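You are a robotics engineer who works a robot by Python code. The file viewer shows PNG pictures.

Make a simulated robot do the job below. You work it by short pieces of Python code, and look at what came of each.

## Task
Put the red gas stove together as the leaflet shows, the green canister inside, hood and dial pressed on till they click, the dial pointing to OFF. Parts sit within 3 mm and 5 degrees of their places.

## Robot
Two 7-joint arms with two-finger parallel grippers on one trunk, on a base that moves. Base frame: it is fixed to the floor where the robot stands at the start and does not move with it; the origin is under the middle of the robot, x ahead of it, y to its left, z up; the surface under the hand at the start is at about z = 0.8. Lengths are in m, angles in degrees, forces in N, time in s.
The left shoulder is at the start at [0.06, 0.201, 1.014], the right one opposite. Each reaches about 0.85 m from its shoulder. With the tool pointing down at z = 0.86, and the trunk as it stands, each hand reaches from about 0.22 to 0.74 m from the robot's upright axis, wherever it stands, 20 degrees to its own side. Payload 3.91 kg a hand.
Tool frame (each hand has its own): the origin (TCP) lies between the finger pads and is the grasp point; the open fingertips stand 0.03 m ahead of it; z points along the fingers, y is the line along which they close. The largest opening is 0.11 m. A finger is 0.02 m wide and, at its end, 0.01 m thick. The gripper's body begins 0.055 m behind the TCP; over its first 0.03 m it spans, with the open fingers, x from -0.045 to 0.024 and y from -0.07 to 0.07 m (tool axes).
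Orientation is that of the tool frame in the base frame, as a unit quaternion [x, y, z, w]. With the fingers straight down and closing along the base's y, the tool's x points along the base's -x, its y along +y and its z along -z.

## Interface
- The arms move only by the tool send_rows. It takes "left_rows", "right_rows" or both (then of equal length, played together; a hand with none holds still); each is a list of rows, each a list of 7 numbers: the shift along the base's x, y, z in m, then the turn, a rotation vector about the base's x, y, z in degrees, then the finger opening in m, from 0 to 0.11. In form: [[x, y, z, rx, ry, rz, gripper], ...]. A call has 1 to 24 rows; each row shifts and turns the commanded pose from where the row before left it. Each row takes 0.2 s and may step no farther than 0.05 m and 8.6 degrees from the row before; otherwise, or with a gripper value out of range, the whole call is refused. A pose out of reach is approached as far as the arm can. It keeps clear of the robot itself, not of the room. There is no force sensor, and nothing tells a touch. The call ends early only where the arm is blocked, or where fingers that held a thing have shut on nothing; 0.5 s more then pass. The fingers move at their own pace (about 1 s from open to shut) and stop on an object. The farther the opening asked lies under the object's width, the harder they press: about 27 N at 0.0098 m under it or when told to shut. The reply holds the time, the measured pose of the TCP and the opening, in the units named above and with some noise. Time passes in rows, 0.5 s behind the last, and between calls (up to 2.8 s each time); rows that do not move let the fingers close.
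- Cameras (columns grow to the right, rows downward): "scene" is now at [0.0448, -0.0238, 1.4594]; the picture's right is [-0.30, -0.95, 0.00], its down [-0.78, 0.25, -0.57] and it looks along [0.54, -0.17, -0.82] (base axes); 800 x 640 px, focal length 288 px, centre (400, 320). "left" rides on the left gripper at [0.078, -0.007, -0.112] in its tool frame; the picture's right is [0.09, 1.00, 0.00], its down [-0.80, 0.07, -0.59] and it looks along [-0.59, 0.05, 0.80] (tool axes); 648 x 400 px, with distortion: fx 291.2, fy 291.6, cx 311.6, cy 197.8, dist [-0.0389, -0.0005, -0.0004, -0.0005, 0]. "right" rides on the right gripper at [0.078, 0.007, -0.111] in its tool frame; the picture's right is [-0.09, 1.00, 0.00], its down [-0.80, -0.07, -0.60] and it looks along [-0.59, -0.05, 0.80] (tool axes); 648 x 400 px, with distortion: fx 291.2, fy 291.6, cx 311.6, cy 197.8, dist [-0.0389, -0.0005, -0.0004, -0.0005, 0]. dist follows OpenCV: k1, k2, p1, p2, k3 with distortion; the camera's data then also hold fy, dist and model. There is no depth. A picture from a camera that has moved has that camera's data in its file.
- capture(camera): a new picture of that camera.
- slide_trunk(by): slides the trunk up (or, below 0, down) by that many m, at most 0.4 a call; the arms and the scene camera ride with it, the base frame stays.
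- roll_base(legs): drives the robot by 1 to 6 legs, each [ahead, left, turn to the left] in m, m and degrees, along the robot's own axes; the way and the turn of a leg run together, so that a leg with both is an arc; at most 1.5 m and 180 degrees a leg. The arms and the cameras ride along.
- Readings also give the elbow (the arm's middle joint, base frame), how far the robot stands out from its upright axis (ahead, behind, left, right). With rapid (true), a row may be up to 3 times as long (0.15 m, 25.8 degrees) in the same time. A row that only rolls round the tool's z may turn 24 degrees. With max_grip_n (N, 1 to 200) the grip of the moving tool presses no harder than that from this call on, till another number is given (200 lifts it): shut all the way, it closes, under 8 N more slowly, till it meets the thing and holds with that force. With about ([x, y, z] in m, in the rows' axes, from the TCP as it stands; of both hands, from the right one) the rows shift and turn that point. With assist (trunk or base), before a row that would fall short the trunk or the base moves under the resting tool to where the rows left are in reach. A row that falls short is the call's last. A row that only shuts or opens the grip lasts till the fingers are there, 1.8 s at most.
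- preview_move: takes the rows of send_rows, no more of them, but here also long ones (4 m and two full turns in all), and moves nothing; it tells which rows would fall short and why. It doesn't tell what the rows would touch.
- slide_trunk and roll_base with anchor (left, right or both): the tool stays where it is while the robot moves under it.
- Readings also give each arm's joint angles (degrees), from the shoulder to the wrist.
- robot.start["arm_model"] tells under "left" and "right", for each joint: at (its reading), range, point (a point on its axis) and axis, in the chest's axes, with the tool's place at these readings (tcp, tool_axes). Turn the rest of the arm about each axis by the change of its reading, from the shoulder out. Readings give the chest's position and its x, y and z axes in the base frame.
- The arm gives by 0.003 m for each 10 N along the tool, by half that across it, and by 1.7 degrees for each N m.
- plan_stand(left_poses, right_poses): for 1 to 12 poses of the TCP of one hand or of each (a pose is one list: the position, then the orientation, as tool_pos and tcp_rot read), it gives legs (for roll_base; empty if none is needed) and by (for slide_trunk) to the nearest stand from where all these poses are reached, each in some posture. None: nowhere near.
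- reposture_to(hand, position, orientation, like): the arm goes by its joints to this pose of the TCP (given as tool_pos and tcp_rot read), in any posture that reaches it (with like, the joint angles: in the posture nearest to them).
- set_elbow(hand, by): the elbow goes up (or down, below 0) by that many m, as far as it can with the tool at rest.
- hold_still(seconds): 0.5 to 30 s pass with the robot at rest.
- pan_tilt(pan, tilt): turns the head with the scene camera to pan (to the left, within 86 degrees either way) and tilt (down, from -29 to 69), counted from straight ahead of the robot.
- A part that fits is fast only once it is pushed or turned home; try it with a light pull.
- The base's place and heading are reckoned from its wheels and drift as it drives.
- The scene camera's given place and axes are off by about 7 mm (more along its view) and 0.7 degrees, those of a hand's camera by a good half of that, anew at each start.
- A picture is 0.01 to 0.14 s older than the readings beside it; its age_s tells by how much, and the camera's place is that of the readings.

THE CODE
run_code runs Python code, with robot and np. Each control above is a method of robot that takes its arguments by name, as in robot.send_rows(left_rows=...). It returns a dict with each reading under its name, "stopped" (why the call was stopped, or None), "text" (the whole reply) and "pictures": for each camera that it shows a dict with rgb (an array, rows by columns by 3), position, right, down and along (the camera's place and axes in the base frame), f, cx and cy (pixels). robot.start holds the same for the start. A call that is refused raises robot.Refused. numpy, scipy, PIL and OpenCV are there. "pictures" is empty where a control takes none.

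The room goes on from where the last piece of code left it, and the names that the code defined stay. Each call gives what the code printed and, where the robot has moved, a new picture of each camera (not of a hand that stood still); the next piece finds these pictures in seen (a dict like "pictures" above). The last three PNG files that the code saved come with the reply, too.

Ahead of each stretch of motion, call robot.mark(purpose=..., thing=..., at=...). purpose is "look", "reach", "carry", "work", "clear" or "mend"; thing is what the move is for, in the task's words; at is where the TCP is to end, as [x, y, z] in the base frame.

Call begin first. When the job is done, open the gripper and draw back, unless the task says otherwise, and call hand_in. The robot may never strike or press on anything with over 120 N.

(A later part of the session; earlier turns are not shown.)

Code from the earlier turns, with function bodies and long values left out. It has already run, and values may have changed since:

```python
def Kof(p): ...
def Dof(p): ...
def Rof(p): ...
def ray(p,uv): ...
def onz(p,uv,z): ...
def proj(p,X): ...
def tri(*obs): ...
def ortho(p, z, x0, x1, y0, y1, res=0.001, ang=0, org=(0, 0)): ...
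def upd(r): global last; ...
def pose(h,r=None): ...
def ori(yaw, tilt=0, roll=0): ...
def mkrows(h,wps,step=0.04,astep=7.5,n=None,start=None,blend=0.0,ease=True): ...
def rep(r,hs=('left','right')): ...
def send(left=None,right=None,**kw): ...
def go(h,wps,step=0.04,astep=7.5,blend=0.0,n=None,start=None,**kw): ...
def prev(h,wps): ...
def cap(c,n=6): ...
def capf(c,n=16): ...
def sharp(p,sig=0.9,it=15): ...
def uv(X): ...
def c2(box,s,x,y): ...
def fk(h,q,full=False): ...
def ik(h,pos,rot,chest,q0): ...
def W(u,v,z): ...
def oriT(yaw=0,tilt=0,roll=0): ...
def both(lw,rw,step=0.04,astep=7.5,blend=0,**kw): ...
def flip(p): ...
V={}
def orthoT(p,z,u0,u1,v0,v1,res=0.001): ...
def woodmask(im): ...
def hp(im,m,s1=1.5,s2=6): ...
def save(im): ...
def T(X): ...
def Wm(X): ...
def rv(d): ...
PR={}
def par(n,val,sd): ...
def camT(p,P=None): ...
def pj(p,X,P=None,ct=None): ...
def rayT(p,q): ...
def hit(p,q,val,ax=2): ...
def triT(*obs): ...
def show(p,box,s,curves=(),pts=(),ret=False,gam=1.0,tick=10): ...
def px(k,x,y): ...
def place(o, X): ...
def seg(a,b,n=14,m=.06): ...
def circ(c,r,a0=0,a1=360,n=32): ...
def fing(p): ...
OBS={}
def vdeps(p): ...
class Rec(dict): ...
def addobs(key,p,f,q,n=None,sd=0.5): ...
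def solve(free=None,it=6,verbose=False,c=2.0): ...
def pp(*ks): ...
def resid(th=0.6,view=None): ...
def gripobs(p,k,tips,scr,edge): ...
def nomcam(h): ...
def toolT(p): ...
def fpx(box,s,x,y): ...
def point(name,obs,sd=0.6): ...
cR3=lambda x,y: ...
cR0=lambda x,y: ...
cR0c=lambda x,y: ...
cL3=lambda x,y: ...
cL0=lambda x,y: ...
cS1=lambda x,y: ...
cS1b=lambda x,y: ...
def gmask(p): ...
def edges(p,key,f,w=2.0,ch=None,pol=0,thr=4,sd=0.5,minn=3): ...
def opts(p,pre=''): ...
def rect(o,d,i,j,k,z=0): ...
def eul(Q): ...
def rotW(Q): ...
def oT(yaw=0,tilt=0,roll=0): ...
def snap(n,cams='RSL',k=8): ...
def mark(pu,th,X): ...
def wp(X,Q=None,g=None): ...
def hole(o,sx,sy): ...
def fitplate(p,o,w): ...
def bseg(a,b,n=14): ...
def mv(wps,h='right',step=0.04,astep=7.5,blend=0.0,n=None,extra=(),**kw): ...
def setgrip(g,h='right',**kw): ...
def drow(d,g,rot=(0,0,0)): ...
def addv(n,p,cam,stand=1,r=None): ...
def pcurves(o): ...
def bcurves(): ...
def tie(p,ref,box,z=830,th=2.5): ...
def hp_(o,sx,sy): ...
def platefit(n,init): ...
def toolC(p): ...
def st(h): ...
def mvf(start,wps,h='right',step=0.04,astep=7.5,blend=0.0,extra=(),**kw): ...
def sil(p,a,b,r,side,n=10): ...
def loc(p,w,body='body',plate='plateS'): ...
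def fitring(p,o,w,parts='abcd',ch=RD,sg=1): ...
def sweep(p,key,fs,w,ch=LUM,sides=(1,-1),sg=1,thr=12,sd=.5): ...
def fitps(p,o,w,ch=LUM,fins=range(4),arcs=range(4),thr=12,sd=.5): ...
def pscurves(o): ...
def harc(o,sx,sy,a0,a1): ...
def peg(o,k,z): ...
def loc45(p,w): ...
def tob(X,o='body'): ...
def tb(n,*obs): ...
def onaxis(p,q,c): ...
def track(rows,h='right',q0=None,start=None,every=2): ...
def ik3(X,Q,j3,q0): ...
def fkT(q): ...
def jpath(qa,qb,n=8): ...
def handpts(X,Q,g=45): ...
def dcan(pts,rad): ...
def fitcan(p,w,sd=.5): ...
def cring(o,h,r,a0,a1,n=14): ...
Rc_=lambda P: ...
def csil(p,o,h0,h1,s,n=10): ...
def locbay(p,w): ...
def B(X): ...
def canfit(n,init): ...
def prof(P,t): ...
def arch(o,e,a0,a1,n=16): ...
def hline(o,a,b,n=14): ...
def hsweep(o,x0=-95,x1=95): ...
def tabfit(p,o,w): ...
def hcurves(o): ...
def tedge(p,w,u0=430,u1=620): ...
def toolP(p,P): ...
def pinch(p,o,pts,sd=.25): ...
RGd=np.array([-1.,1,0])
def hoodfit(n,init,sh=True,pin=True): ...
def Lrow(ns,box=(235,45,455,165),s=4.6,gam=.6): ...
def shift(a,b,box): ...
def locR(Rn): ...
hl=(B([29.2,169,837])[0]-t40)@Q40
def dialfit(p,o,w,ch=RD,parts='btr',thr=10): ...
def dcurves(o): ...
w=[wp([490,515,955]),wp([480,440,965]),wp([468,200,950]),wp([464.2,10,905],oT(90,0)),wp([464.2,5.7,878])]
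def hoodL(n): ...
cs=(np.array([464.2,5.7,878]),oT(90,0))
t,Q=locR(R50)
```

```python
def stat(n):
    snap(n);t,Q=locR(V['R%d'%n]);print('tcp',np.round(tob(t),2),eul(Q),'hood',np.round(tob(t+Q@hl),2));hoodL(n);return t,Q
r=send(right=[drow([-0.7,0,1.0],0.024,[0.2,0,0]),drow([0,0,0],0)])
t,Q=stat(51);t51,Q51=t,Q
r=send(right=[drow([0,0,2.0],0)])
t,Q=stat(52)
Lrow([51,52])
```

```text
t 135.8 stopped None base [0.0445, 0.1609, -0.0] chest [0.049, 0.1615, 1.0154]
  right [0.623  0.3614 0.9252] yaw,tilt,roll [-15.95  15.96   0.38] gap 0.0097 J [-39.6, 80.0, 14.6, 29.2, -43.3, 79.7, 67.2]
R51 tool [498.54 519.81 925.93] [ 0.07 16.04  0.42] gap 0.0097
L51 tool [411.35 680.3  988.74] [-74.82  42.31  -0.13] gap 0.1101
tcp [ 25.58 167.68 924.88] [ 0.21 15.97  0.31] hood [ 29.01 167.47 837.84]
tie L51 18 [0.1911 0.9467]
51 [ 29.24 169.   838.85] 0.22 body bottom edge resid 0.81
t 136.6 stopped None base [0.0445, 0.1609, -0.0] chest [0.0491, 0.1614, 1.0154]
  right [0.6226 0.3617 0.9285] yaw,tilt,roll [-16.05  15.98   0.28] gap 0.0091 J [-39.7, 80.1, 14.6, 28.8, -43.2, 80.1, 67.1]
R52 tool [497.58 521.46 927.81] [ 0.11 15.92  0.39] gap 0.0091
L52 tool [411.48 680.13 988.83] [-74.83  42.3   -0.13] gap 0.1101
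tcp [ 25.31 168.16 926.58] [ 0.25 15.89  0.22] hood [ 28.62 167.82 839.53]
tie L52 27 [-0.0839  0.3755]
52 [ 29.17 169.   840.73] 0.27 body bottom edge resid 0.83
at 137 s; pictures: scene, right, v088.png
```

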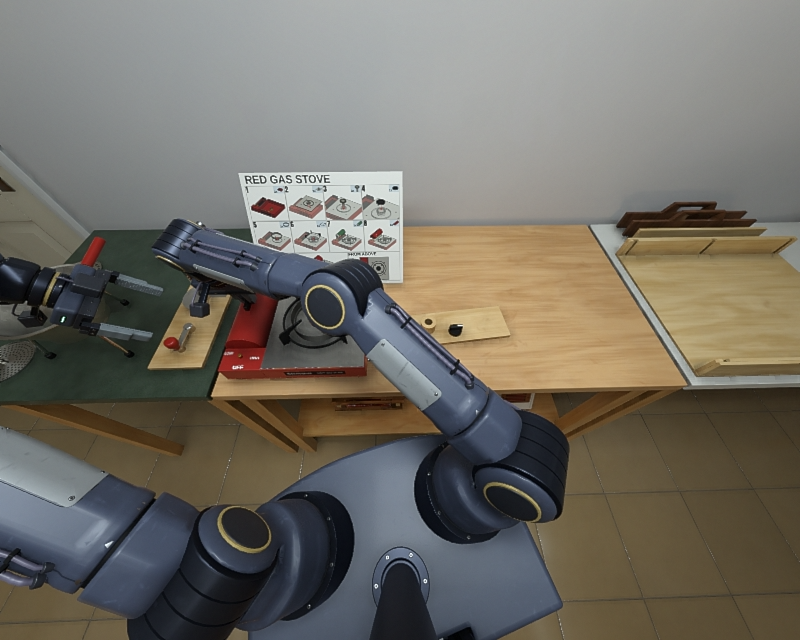

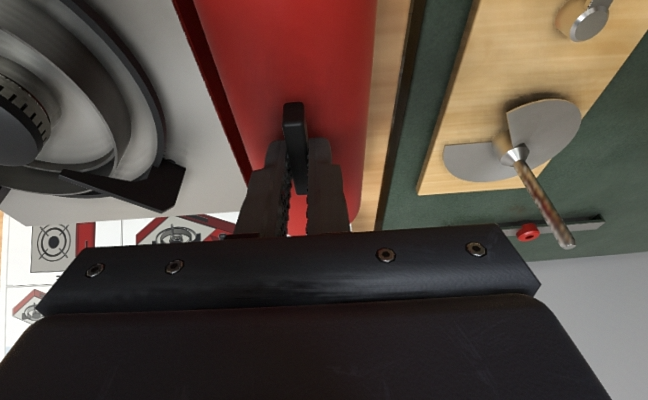

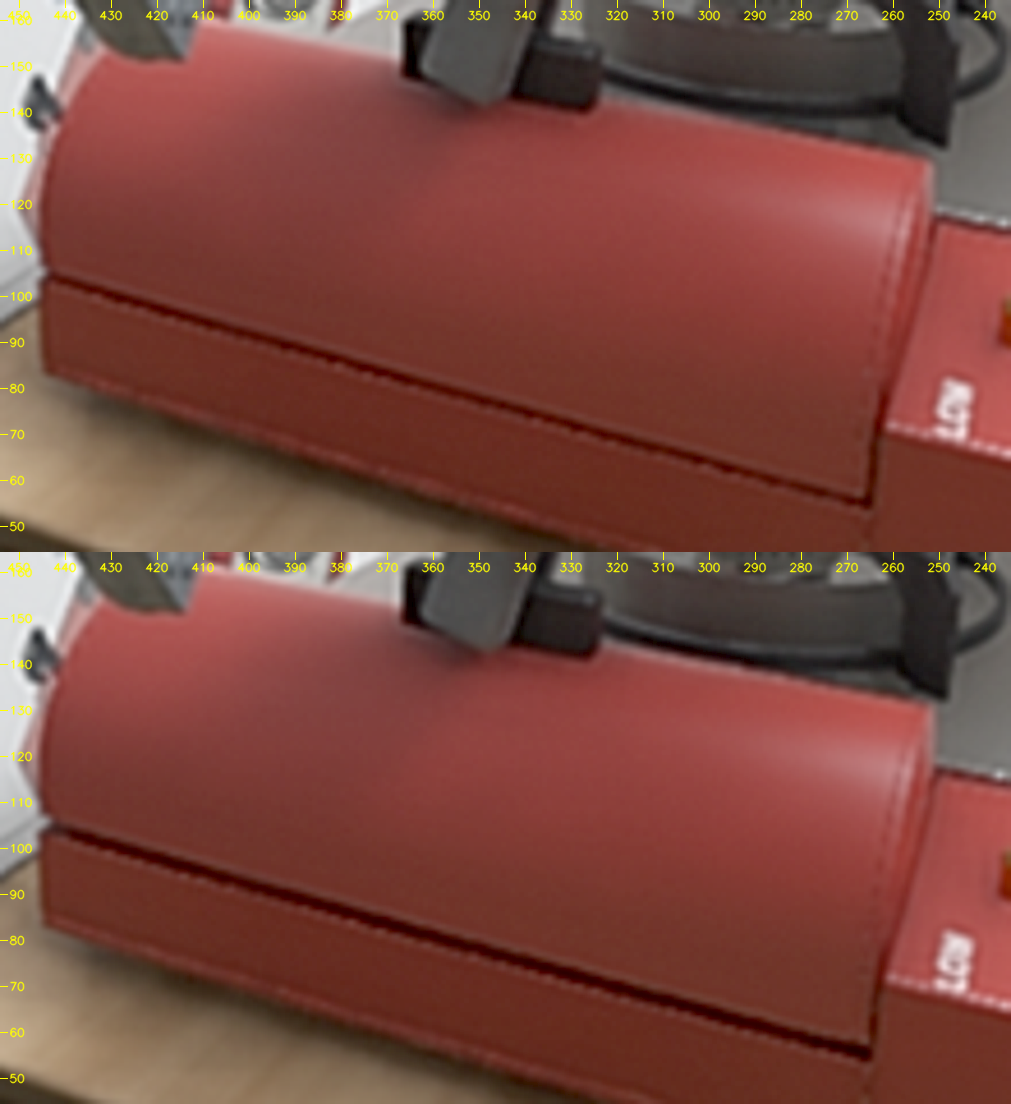

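```python
r=send(right=[drow([0,0,5],0),drow([0.4,1.2,10],0,[-0.1,0,0.15]),drow([0,0,5],0),drow([0,0,-4],0),drow([0,0,-8],0),drow([0,0,-4.5],0),drow([0,0,0],0)])
t,Q=stat(53)
```

```text
t 138.0 stopped None base [0.0445, 0.1609, -0.0] chest [0.0476, 0.1612, 1.0157]
  right [0.6218 0.365  0.9436] yaw,tilt,roll [-16.04  16.61   0.84] gap 0.0092 J [-40.5, 79.7, 14.3, 27.0, -42.9, 81.4, 66.3]
R53 tool [497.16 523.31 945.11] [ 0.   16.59  0.95] gap 0.0092
L53 tool [410.36 679.41 989.67] [-74.89  42.27   0.06] gap 0.1101
tcp [ 24.3  170.01 943.35] [ 0.13 16.51  0.74] hood [ 28.56 170.43 856.34]
tie L53 14 [0.4838 0.5515]
53 [ 32.67 168.97 845.79] -8.61 body bottom edge resid 1.03
at 138 s; pictures: scene, right
```

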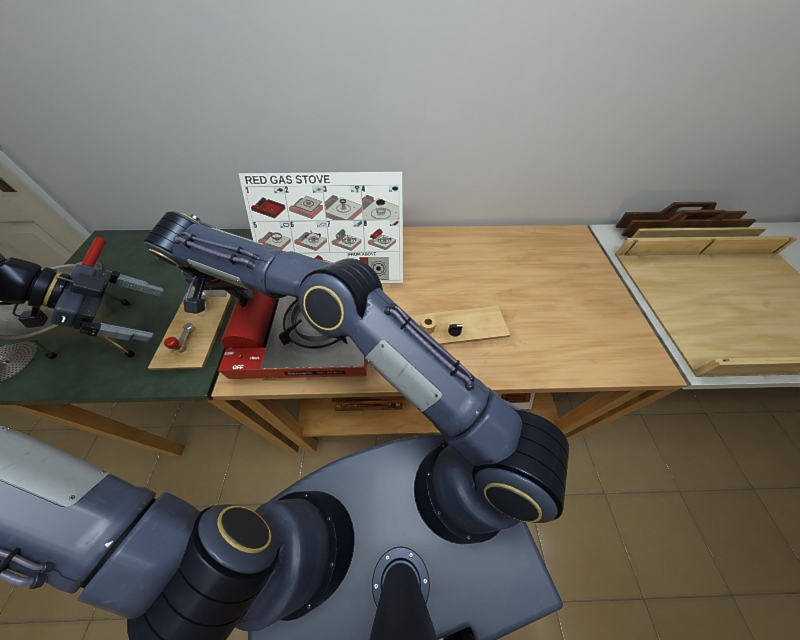

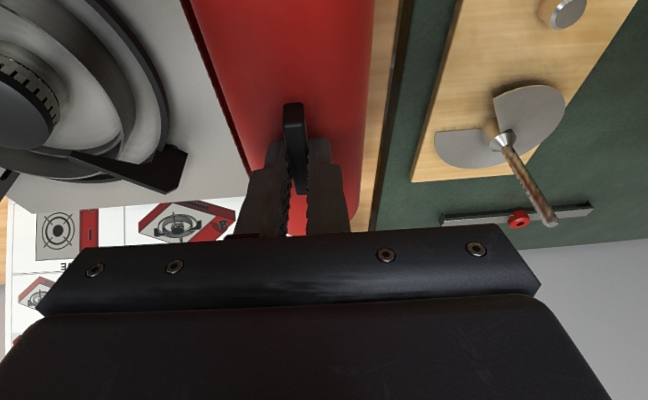

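```python
r=send(right=[drow([0,0,8],0),drow([0,0,6.5],0),drow([0.9,0,0.5],0)])
snap(54);t,Q=locR(R54);print('tcp',np.round(tob(t),2),eul(Q),'hood',np.round(tob(t+Q@hl),2),shift(R40,R54,(275,92,312,132)),shift(R40,R52,(275,92,312,132)))
hoodfit(54,[501,521.9,858,0.43,0,0])
```

```text
t 139.0 stopped None base [0.0445, 0.1608, -0.0] chest [0.0499, 0.1613, 1.0144]
  right [0.6234 0.3621 0.9472] yaw,tilt,roll [-15.93  15.87   0.25] gap 0.0091 J [-40.7, 80.1, 14.3, 25.1, -42.4, 83.2, 65.3]
R54 tool [497.49 522.65 946.53] [ 0.08 15.87  0.28] gap 0.0091
L54 tool [411.17 679.93 990.59] [-74.87  42.33  -0.01] gap 0.1101
tcp [ 25.18 169.23 946.03] [ 0.24 15.8   0.12] hood [ 28.36 168.74 858.97] [-0.06  0.33] [-0.02 -0.36]
tie L54 20 [0.0838 0.9106]
tie S54 83 [ 0.8873 -0.0037]
hood54 [498.78 521.92 860.85   0.65  -0.57   0.41] +- [0.2  0.13 0.19 0.14 0.21 0.13]
v_R54 [-0.5  -0.45  0.5   0.06 -0.06 -0.17] +- [0.26 0.25 0.22 0.06 0.06 0.06]
('R54', 'pinch') 3 mean 0.24 rms 0.56
('R54', 'hS1') 9 mean -0.88 rms 0.93
('R54', 'hS-1') 9 mean 0.52 rms 0.61
('L54', 'hAF') 10 mean -0.37 rms 0.56
centre [ 26.9746 169.058  860.8487] tcp [ 25.6598 169.1581 945.7557] [ 0.18 15.79  0.1 ]
at 139 s; pictures: scene, v089.png
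```

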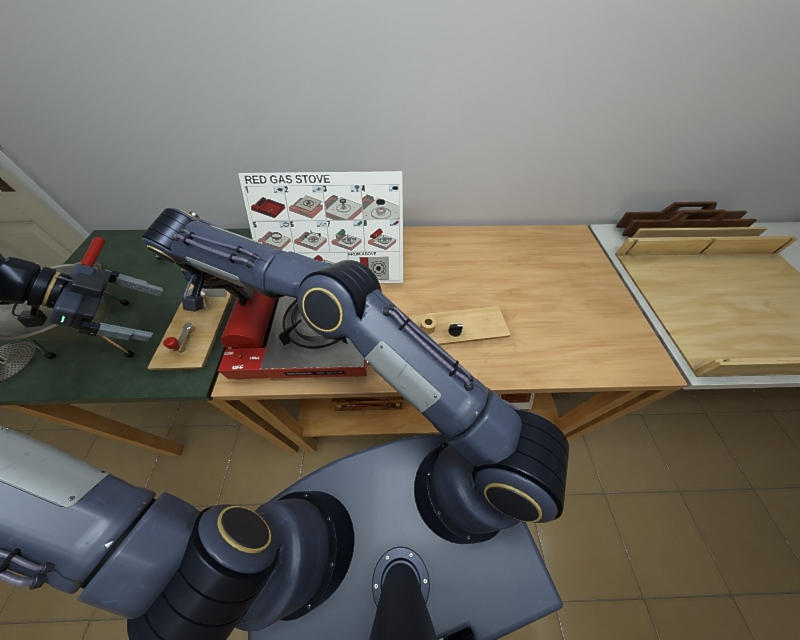

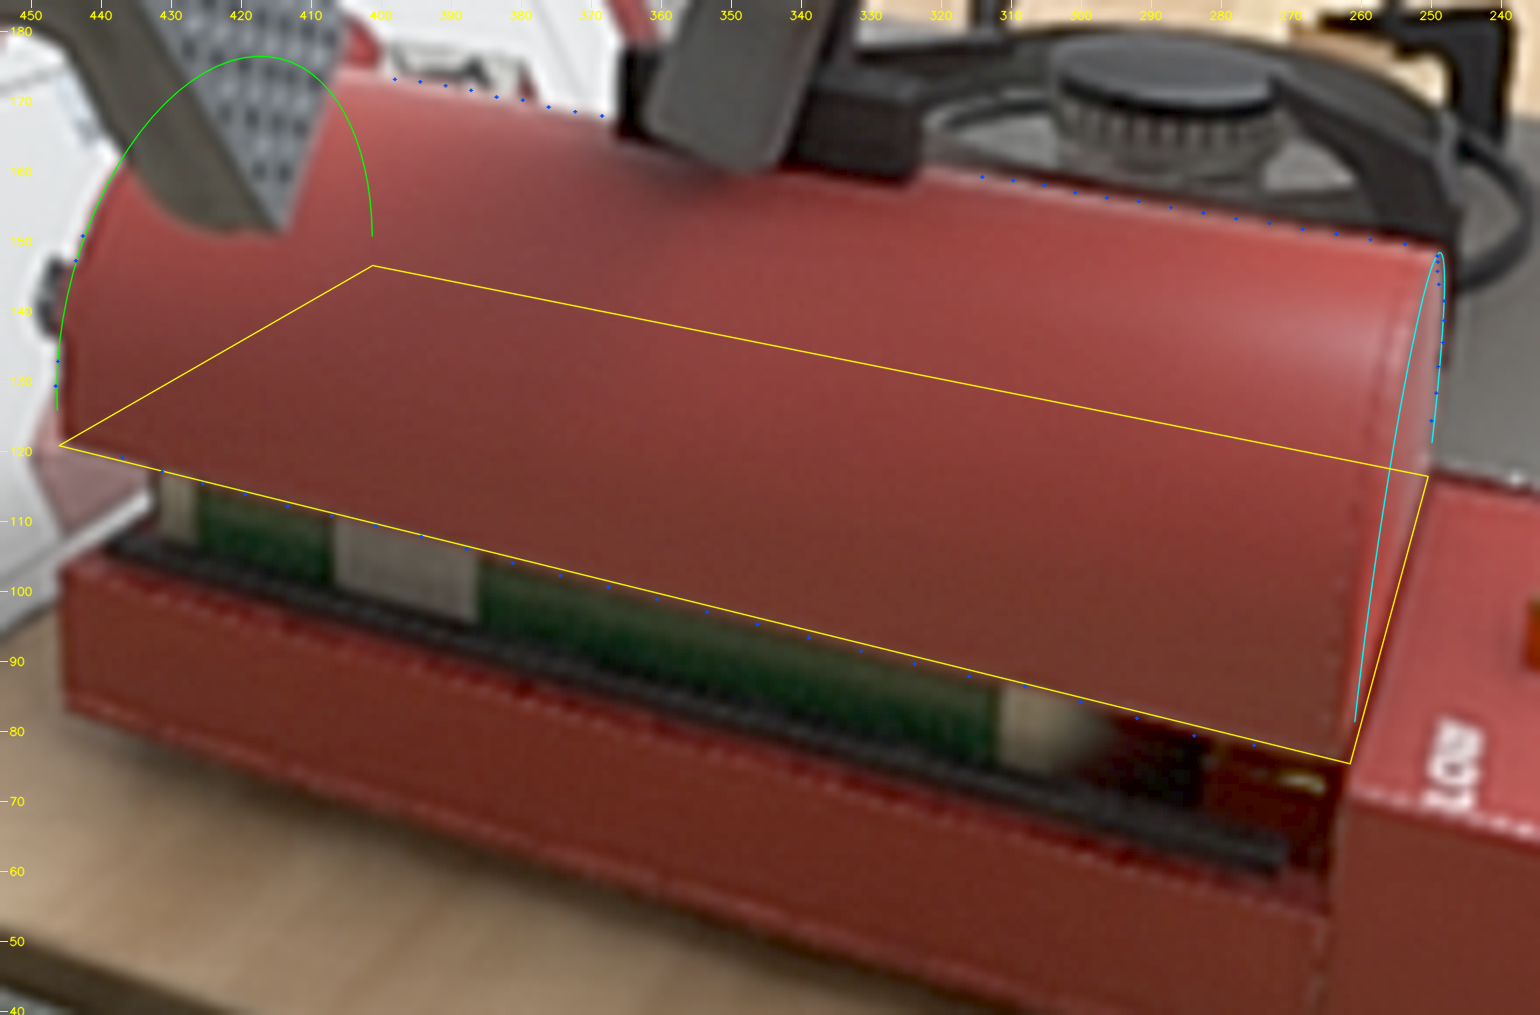

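```python
r=send(right=[drow([1.3,0,0],0,[0,-0.4,0]),drow([0,0,-2.5],0),drow([0,0,-4],0)])
snap(55);t,Q=locR(R55);print('tcp',np.round(tob(t),2),eul(Q),'hood',np.round(tob(t+Q@hl),2))
if t[2]<941.3:
    r=send(right=[drow([0,0,-4.5],0),drow([0,0,-4.5],0)])
    snap(56);t,Q=locR(R56);print('tcp',np.round(tob(t),2),eul(Q),'hood',np.round(tob(t+Q@hl),2))
    hoodfit(56,[501,521.9,845.1,0.43,0,0])
```

```text
t 139.9 stopped None base [0.0445, 0.1609, -0.0] chest [0.0497, 0.1614, 1.0145]
  right [0.6252 0.3632 0.9407] yaw,tilt,roll [-15.57  16.     0.1 ] gap 0.0091 J [-40.5, 80.8, 14.2, 25.0, -42.5, 82.6, 64.9]
R55 tool [499.44 524.14 941.57] [ 0.58 16.1   0.18] gap 0.0091
L55 tool [410.97 680.08 990.49] [-74.85  42.33  -0.  ] gap 0.1101
tcp [ 26.69 170.37 939.83] [ 0.74 15.99  0.  ] hood [ 30.15 169.74 852.79]
t 140.5 stopped None base [0.0445, 0.1609, -0.0] chest [0.0498, 0.1614, 1.0145]
  right [0.6252 0.3633 0.932 ] yaw,tilt,roll [-15.58  16.45   0.16] gap 0.0091 J [-40.2, 80.4, 13.8, 27.6, -42.8, 80.7, 66.1]
R56 tool [498.84 523.09 931.06] [ 0.59 16.47  0.17] gap 0.0091
L56 tool [411.04 680.1  990.41] [-74.86  42.33  -0.01] gap 0.1101
tcp [ 26.25 169.24 930.77] [ 0.69 16.38 -0.01] hood [ 30.32 168.58 843.75]
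tie L56 23 [-0.0144  0.4457]
tie S56 87 [0.9786 0.0278]
hood56 [500.86 521.85 845.83   1.1   -0.7   -0.22] +- [0.22 0.13 0.22 0.15 0.22 0.14]
v_R56 [-0.82 -0.18  0.16  0.1  -0.13 -0.1 ] +- [0.25 0.25 0.21 0.07 0.06 0.06]
('R56', 'pinch') 3 mean 0.33 rms 0.66
('R56', 'hS1') 9 mean -0.74 rms 0.82
('R56', 'hS-1') 9 mean 0.48 rms 0.64
('R56', 'capB') 4 mean -0.85 rms 0.85
('R56', 'pl1') 11 mean 0.02 rms 0.67
('L56', 'hAF') 10 mean -0.44 rms 0.54
centre [ 29.0506 168.9748 845.8345] tcp [ 26.8236 169.1329 930.6305] [ 0.6  16.36  0.01]
at 141 s; pictures: scene, right, v090.png
```

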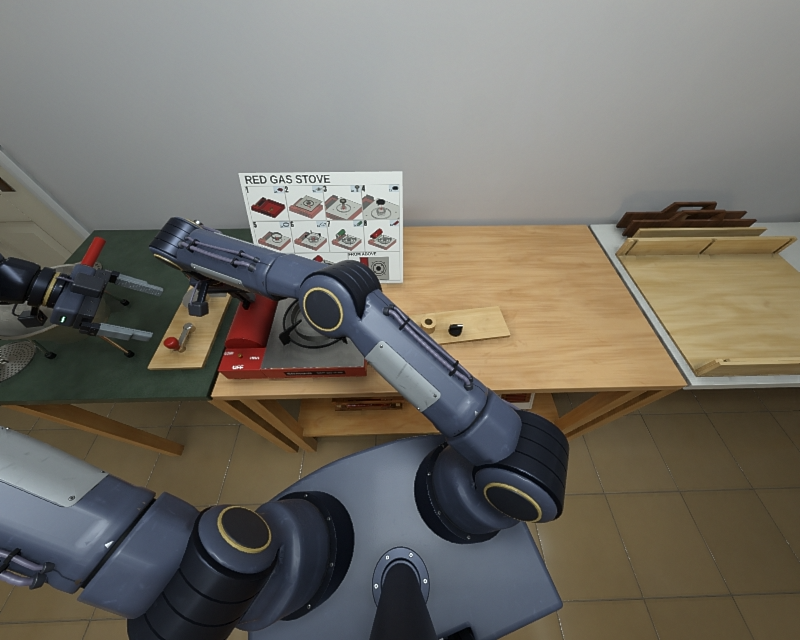

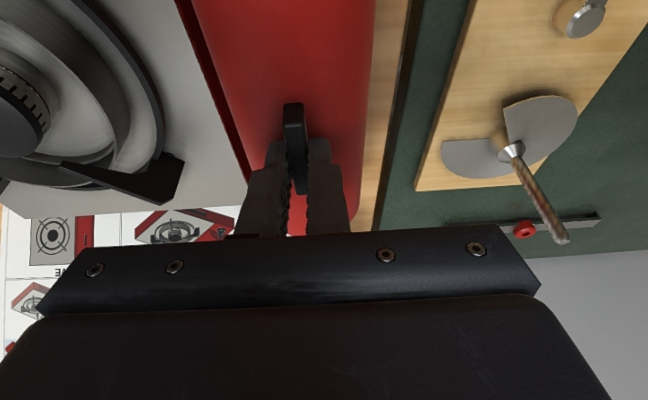

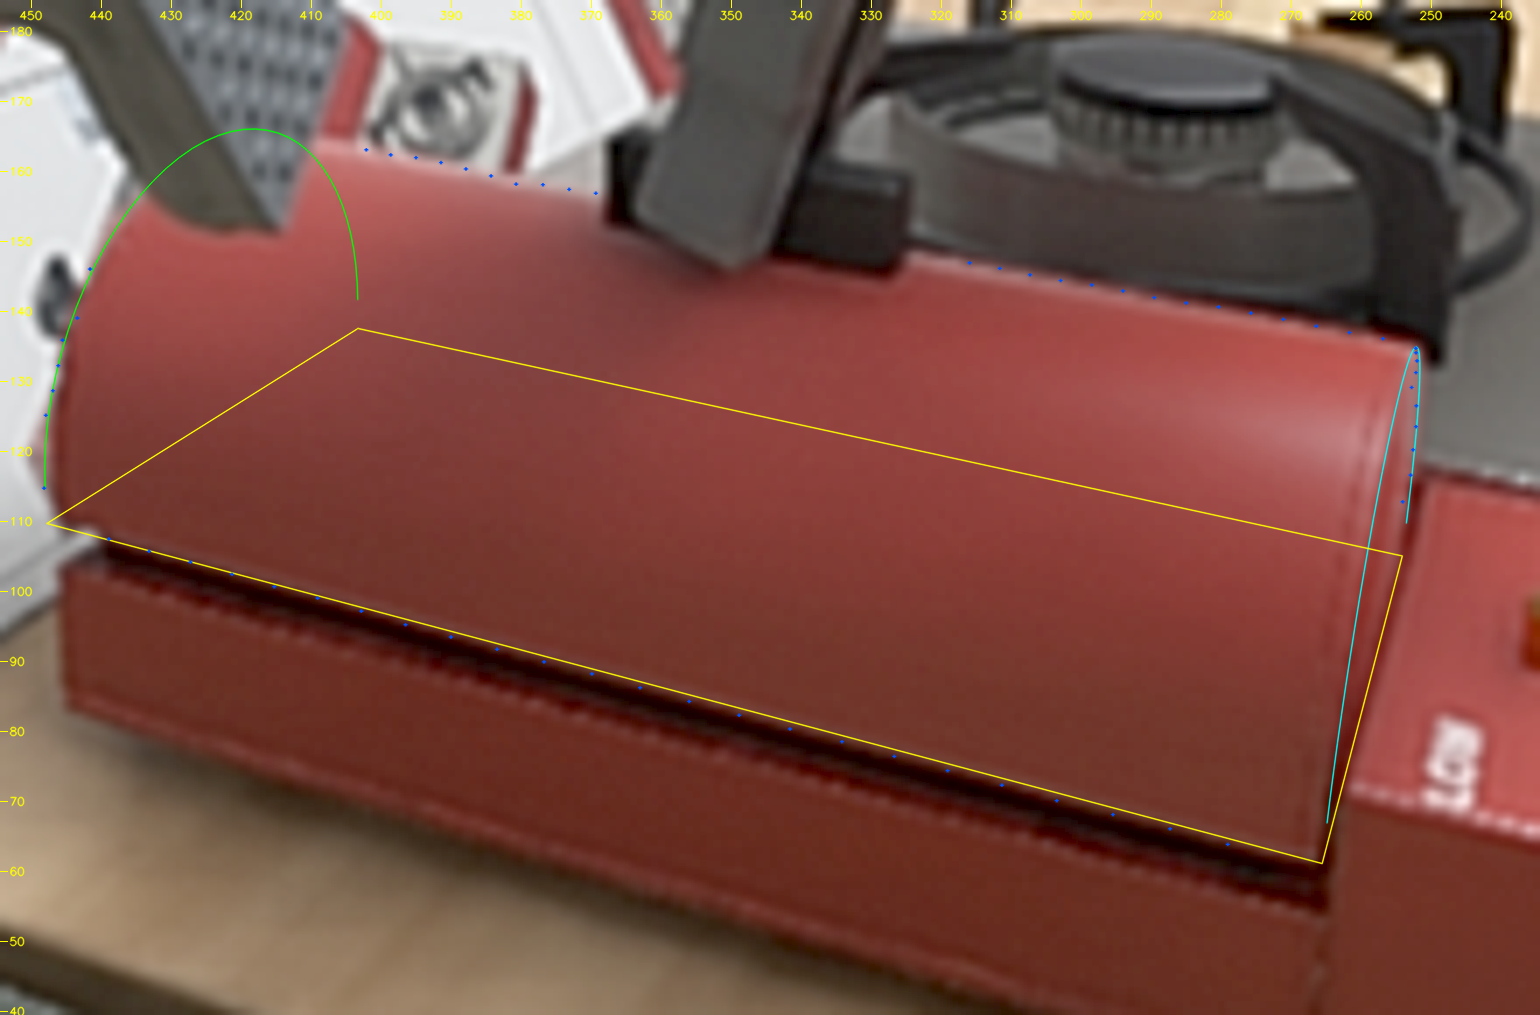

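```python
stat(57)
```

```text
R57 tool [498.84 523.09 931.06] [ 0.59 16.47  0.17] gap 0.0091
L57 tool [411.04 680.1  990.41] [-74.86  42.33  -0.01] gap 0.1101
tcp [ 26.24 169.24 930.77] [ 0.69 16.38 -0.02] hood [ 30.31 168.58 843.75]
tie L57 23 [-0.0138  0.4495]
57 [ 30.07 168.99 838.81] -1.1 body bottom edge resid 0.9
at 141 s; pictures: none, as the robot has not moved
```

```python
show(R57,(0,0,648,400),2)
show(L57,(0,0,648,400),2)
show(S57,(0,0,800,640),1.5)
```

```text
at 141 s; pictures: v091.png, v092.png, v093.png
```

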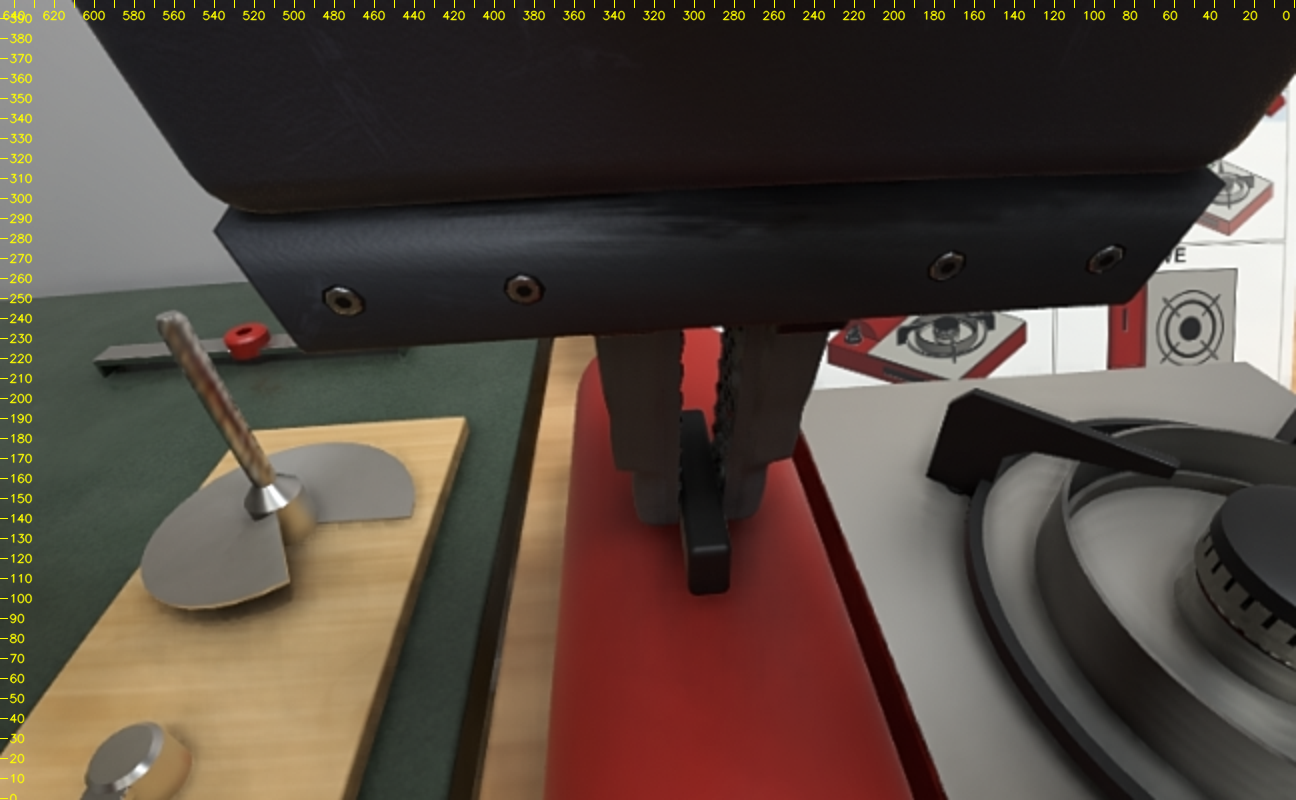

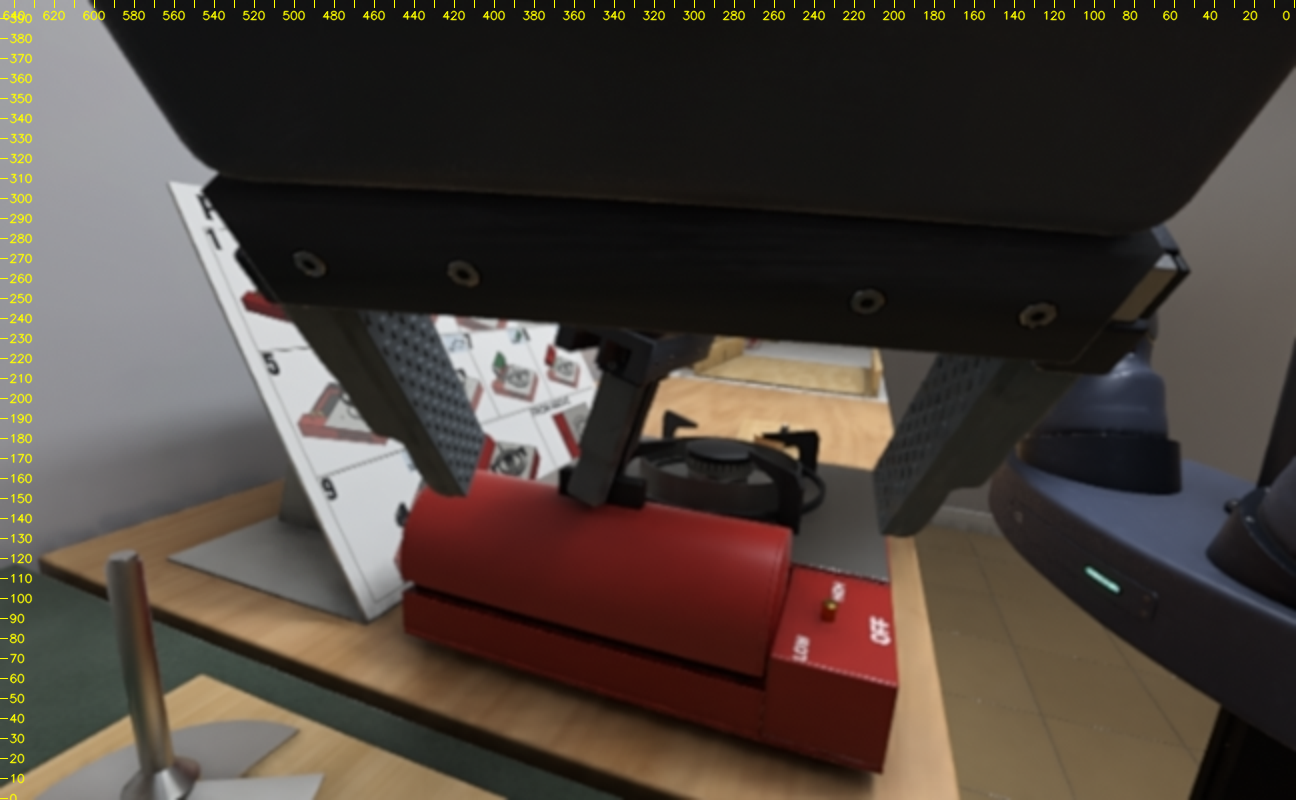

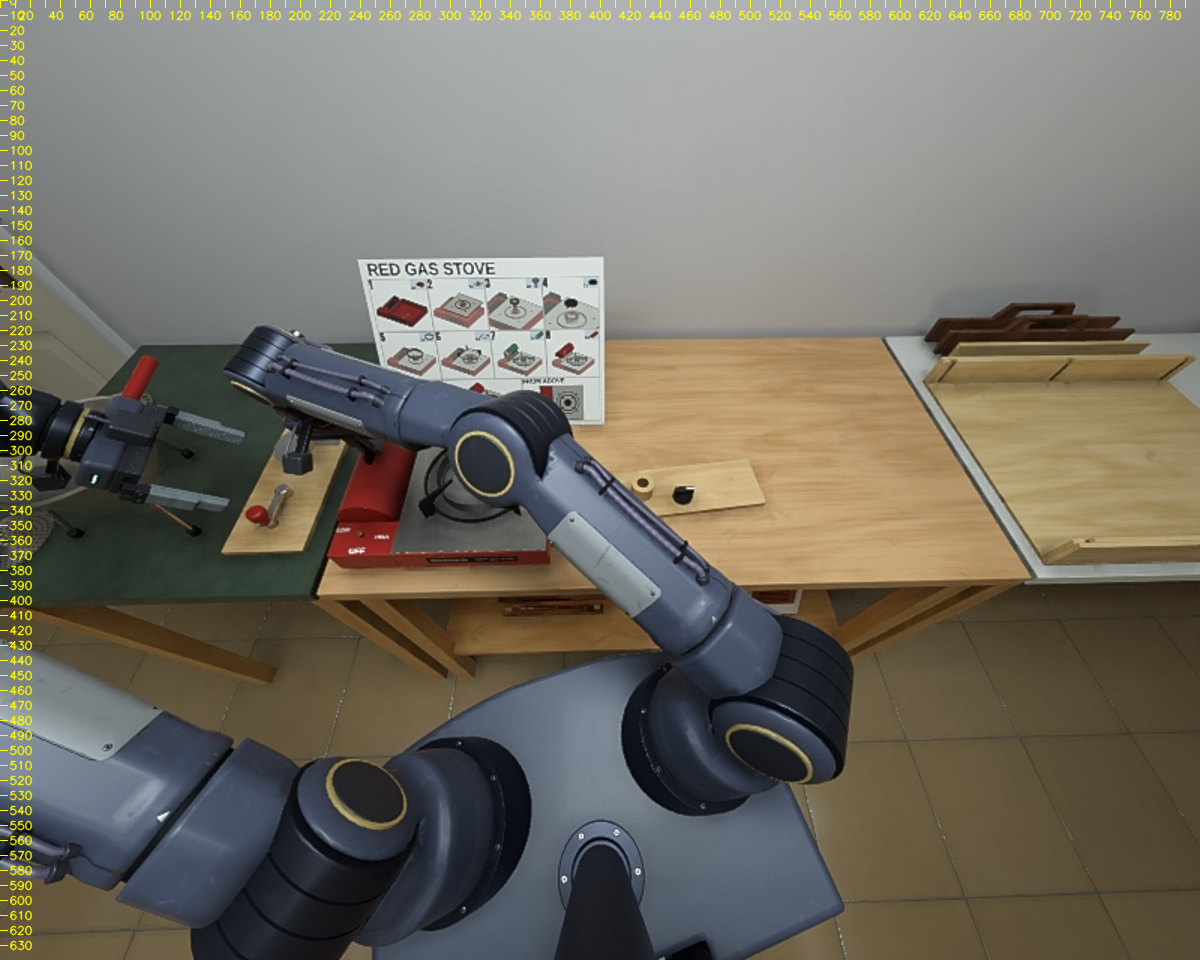

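```python
mark('carry','hood',[498.5,522,922.5])
send(right=[drow([0,0,-2],0,[0,0,-0.25]),drow([0,0,-3.5],0),drow([0,0,-3.5],0)])
stat(58)
Lrow([57,58])
```

```text
t 141.5 stopped None base [0.0445, 0.1609, -0.0] chest [0.0494, 0.1613, 1.0146]
  right [0.6238 0.361  0.9254] yaw,tilt,roll [-16.08  16.55   0.37] gap 0.0091 J [-40.0, 80.3, 13.5, 29.0, -42.8, 79.4, 67.2]
R58 tool [497.74 521.89 925.43] [ 0.07 16.57  0.34] gap 0.0091
L58 tool [410.8  679.93 990.58] [-74.87  42.32   0.02] gap 0.1101
tcp [ 25.91 168.72 924.41] [ 0.28 16.51  0.18] hood [ 30.17 168.33 837.4 ]
tie L58 25 [0.0166 0.1733]
58 [ 30.05 168.99 838.96] 0.15 body bottom edge resid 0.91
at 141 s; pictures: scene, right, v094.png
```

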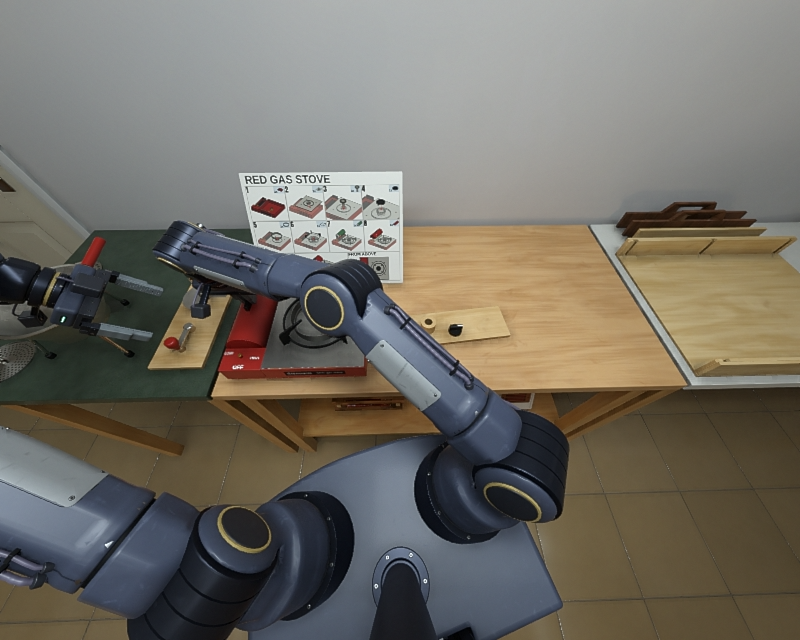

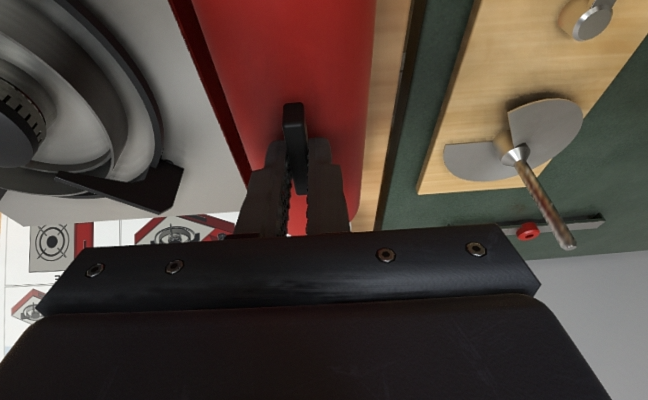

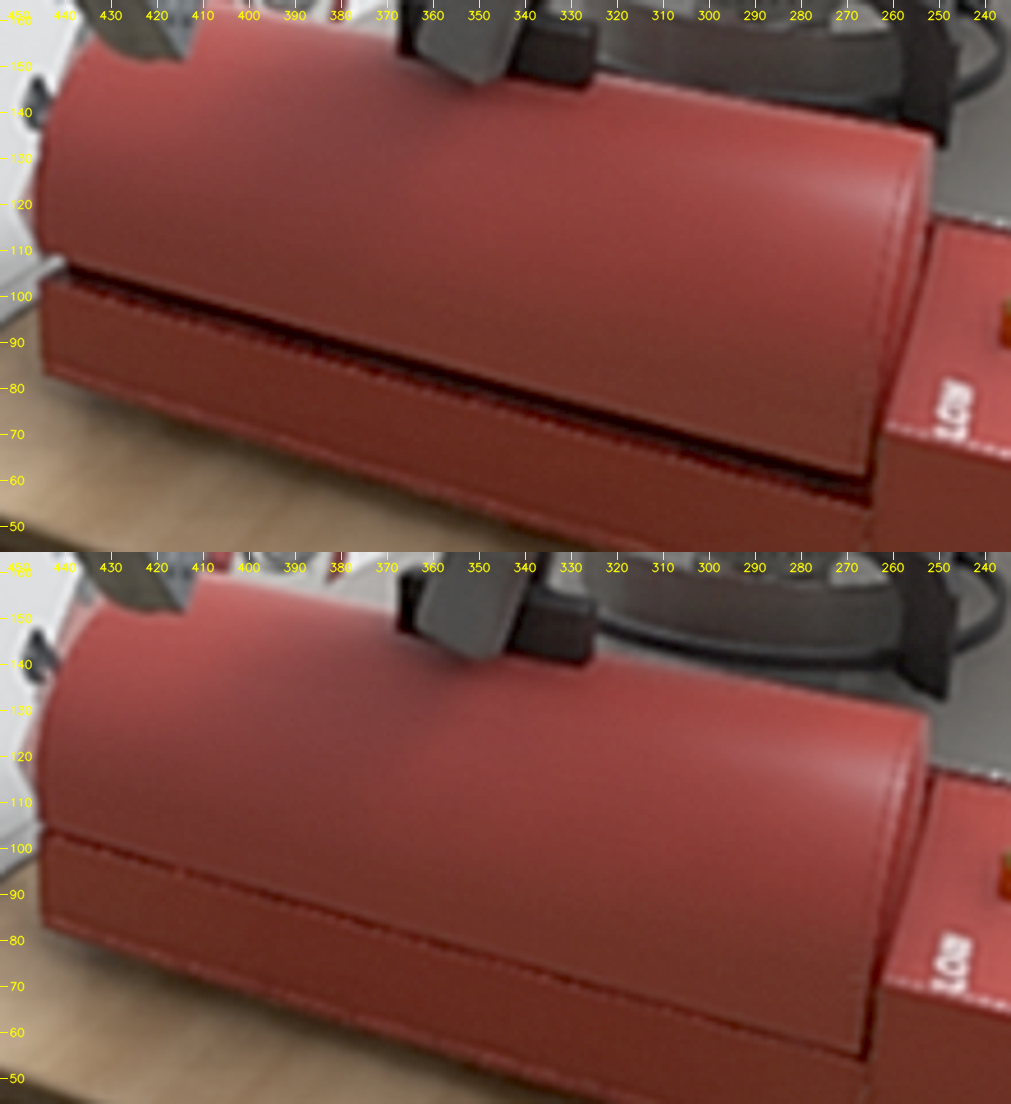

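```python
mark('work','hood',[498.5,522,923])
send(right=[drow([0.45,0,-3.6],0),drow([0.45,0,-3.6],0),drow([0.45,0,-3.6],0),drow([0,0,0],0)])
stat(59)
Lrow([58,59])
```

```text
t 142.4 stopped None base [0.0444, 0.1609, -0.0] chest [0.0483, 0.1615, 1.0156]
  right [0.6246 0.3635 0.9237] yaw,tilt,roll [-15.98  16.89   0.4 ] gap 0.0099 J [-40.0, 80.7, 13.3, 28.7, -42.8, 79.0, 67.3]
R59 tool [498.3  521.86 923.93] [-0.03 16.75  0.58] gap 0.0099
L59 tool [408.87 679.88 988.22] [-74.89  42.34   0.01] gap 0.1101
tcp [ 25.7  169.32 922.68] [ 0.14 16.74  0.4 ] hood [ 30.31 169.23 835.69]
tie L59 15 [0.4969 0.4462]
59 [ 29.14 169.   837.58] 0.1 body bottom edge resid 0.85
at 142 s; pictures: scene, v095.png
```

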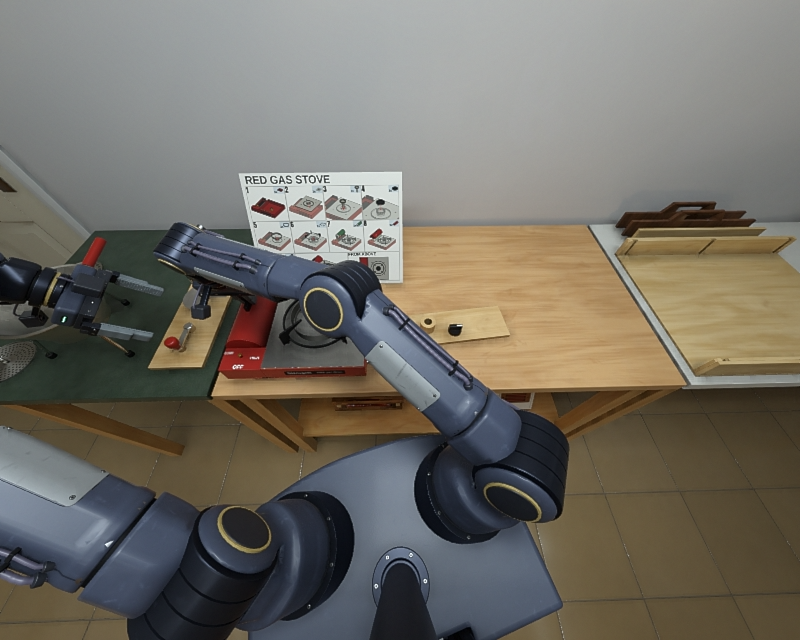

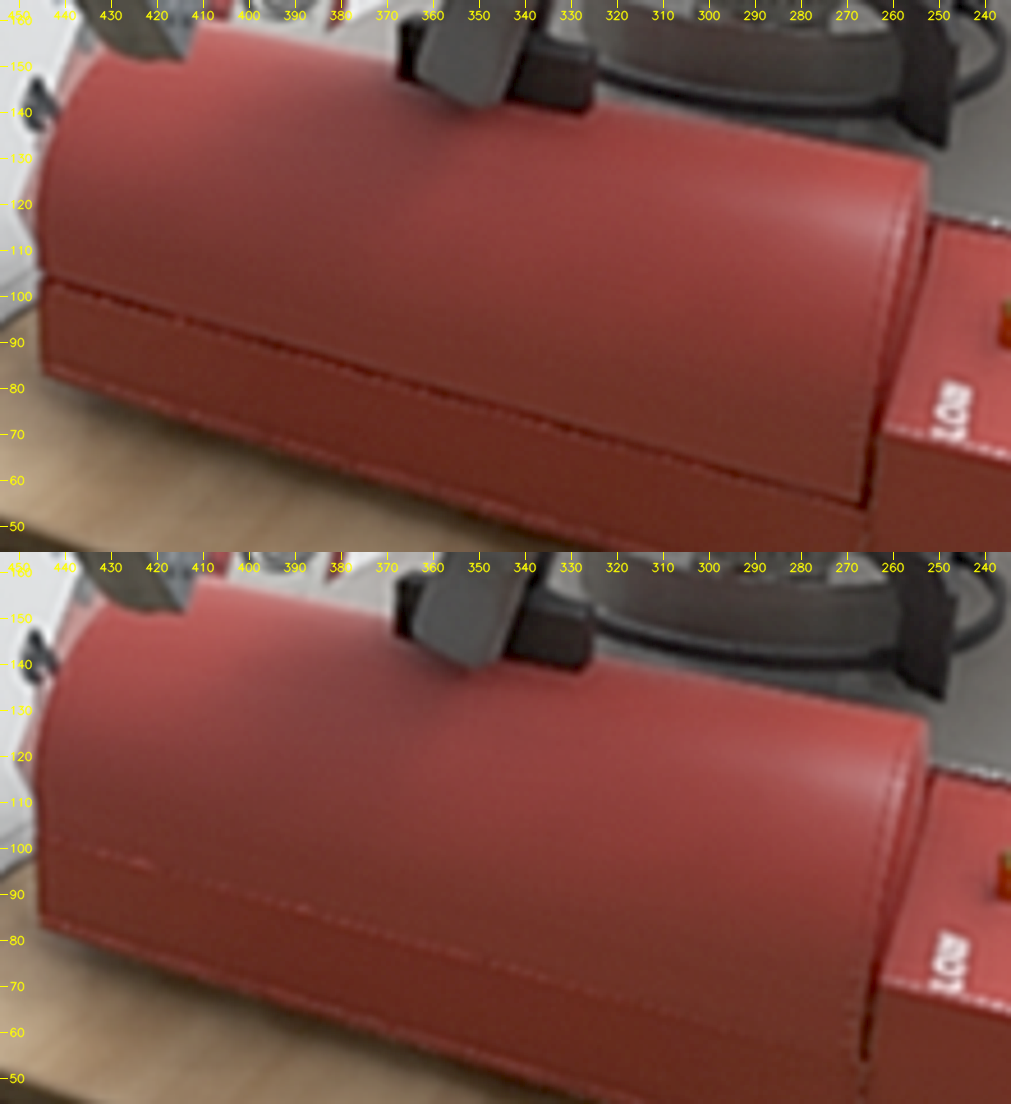

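```python
send(right=[drow([-0.65,0,5.2],0),drow([-0.65,0,5.2],0)])
stat(60)
Lrow([59,60])
```

```text
t 143.0 stopped None base [0.0445, 0.1608, -0.0] chest [0.0493, 0.1628, 1.0142]
  right [0.6247 0.3636 0.9237] yaw,tilt,roll [-16.04  16.83   0.05] gap 0.0091 J [-40.1, 80.6, 13.2, 28.7, -42.7, 79.4, 67.3]
R60 tool [498.07 522.4  924.4 ] [-0.04 16.87  0.19] gap 0.0091
L60 tool [410.93 680.21 989.12] [-74.82  42.25  -0.04] gap 0.1101
tcp [ 25.72 169.44 922.6 ] [ 0.17 16.75  0.06] hood [ 30.33 168.84 835.61]
tie L60 26 [-0.1765  0.5926]
60 [ 29.35 169.   837.7 ] 0.09 body bottom edge resid 0.87
at 143 s; pictures: scene, v096.png
```

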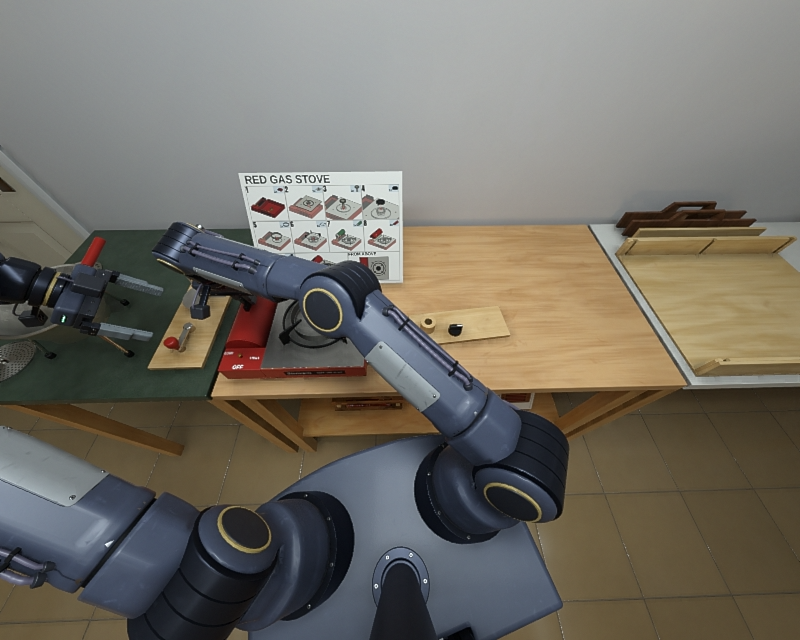

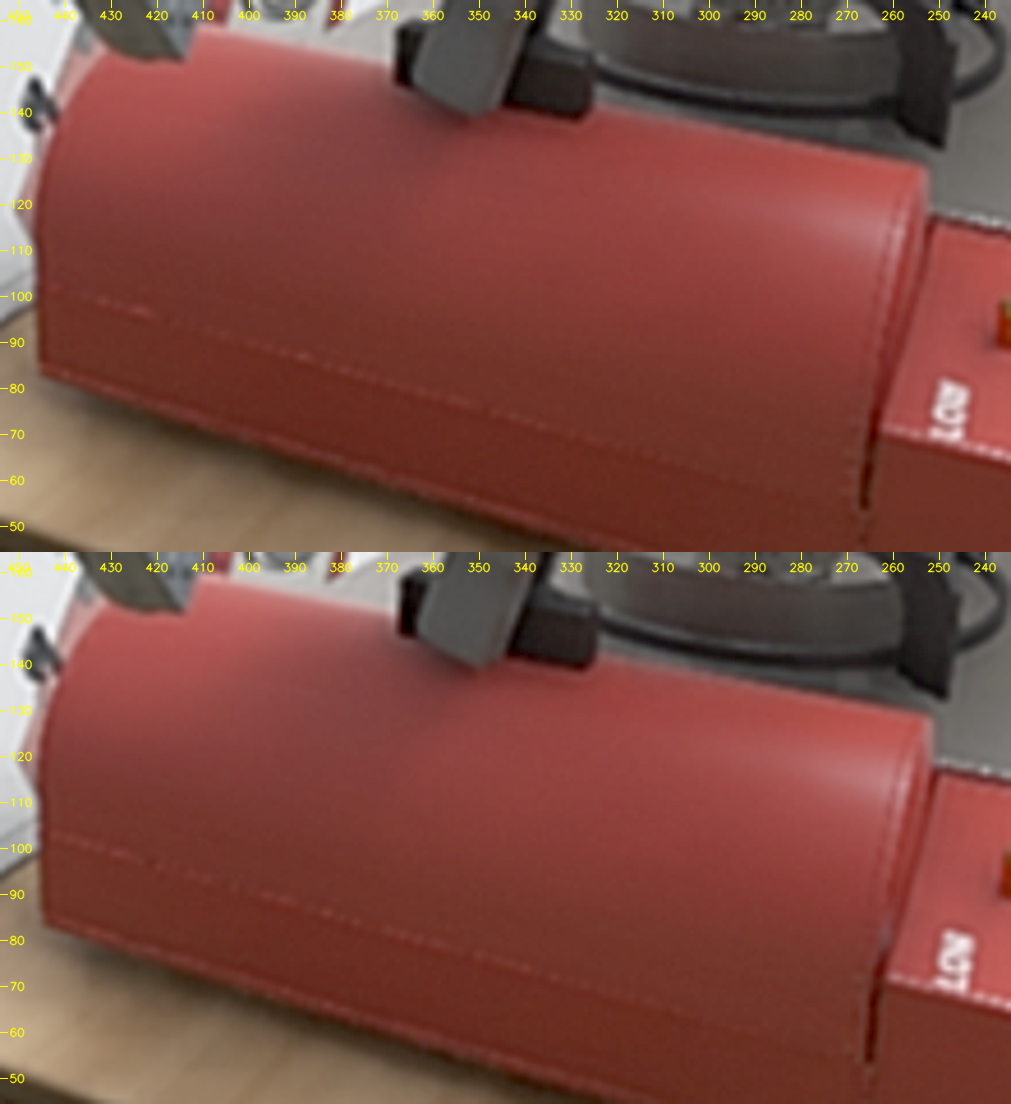

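```python
send(right=[drow([0,0,2.0],0)])
stat(61)
Lrow([60,61])
```

```text
t 143.3 stopped None base [0.0445, 0.1609, -0.0] chest [0.0495, 0.163, 1.0143]
  right [0.6247 0.3636 0.9237] yaw,tilt,roll [-16.04  16.83   0.05] gap 0.0091 J [-40.1, 80.5, 13.1, 28.9, -42.7, 79.3, 67.3]
R61 tool [498.06 522.4  924.37] [-0.02 16.85  0.16] gap 0.0091
L61 tool [410.58 680.22 989.61] [-74.84  42.25   0.02] gap 0.1101
tcp [ 25.7  169.47 922.61] [ 0.19 16.73  0.03] hood [ 30.29 168.84 835.62]
tie L61 25 [0.2124 0.7858]
61 [ 29.04 169.   837.74] 0.13 body bottom edge resid 0.88
at 143 s; pictures: scene, v097.png
```

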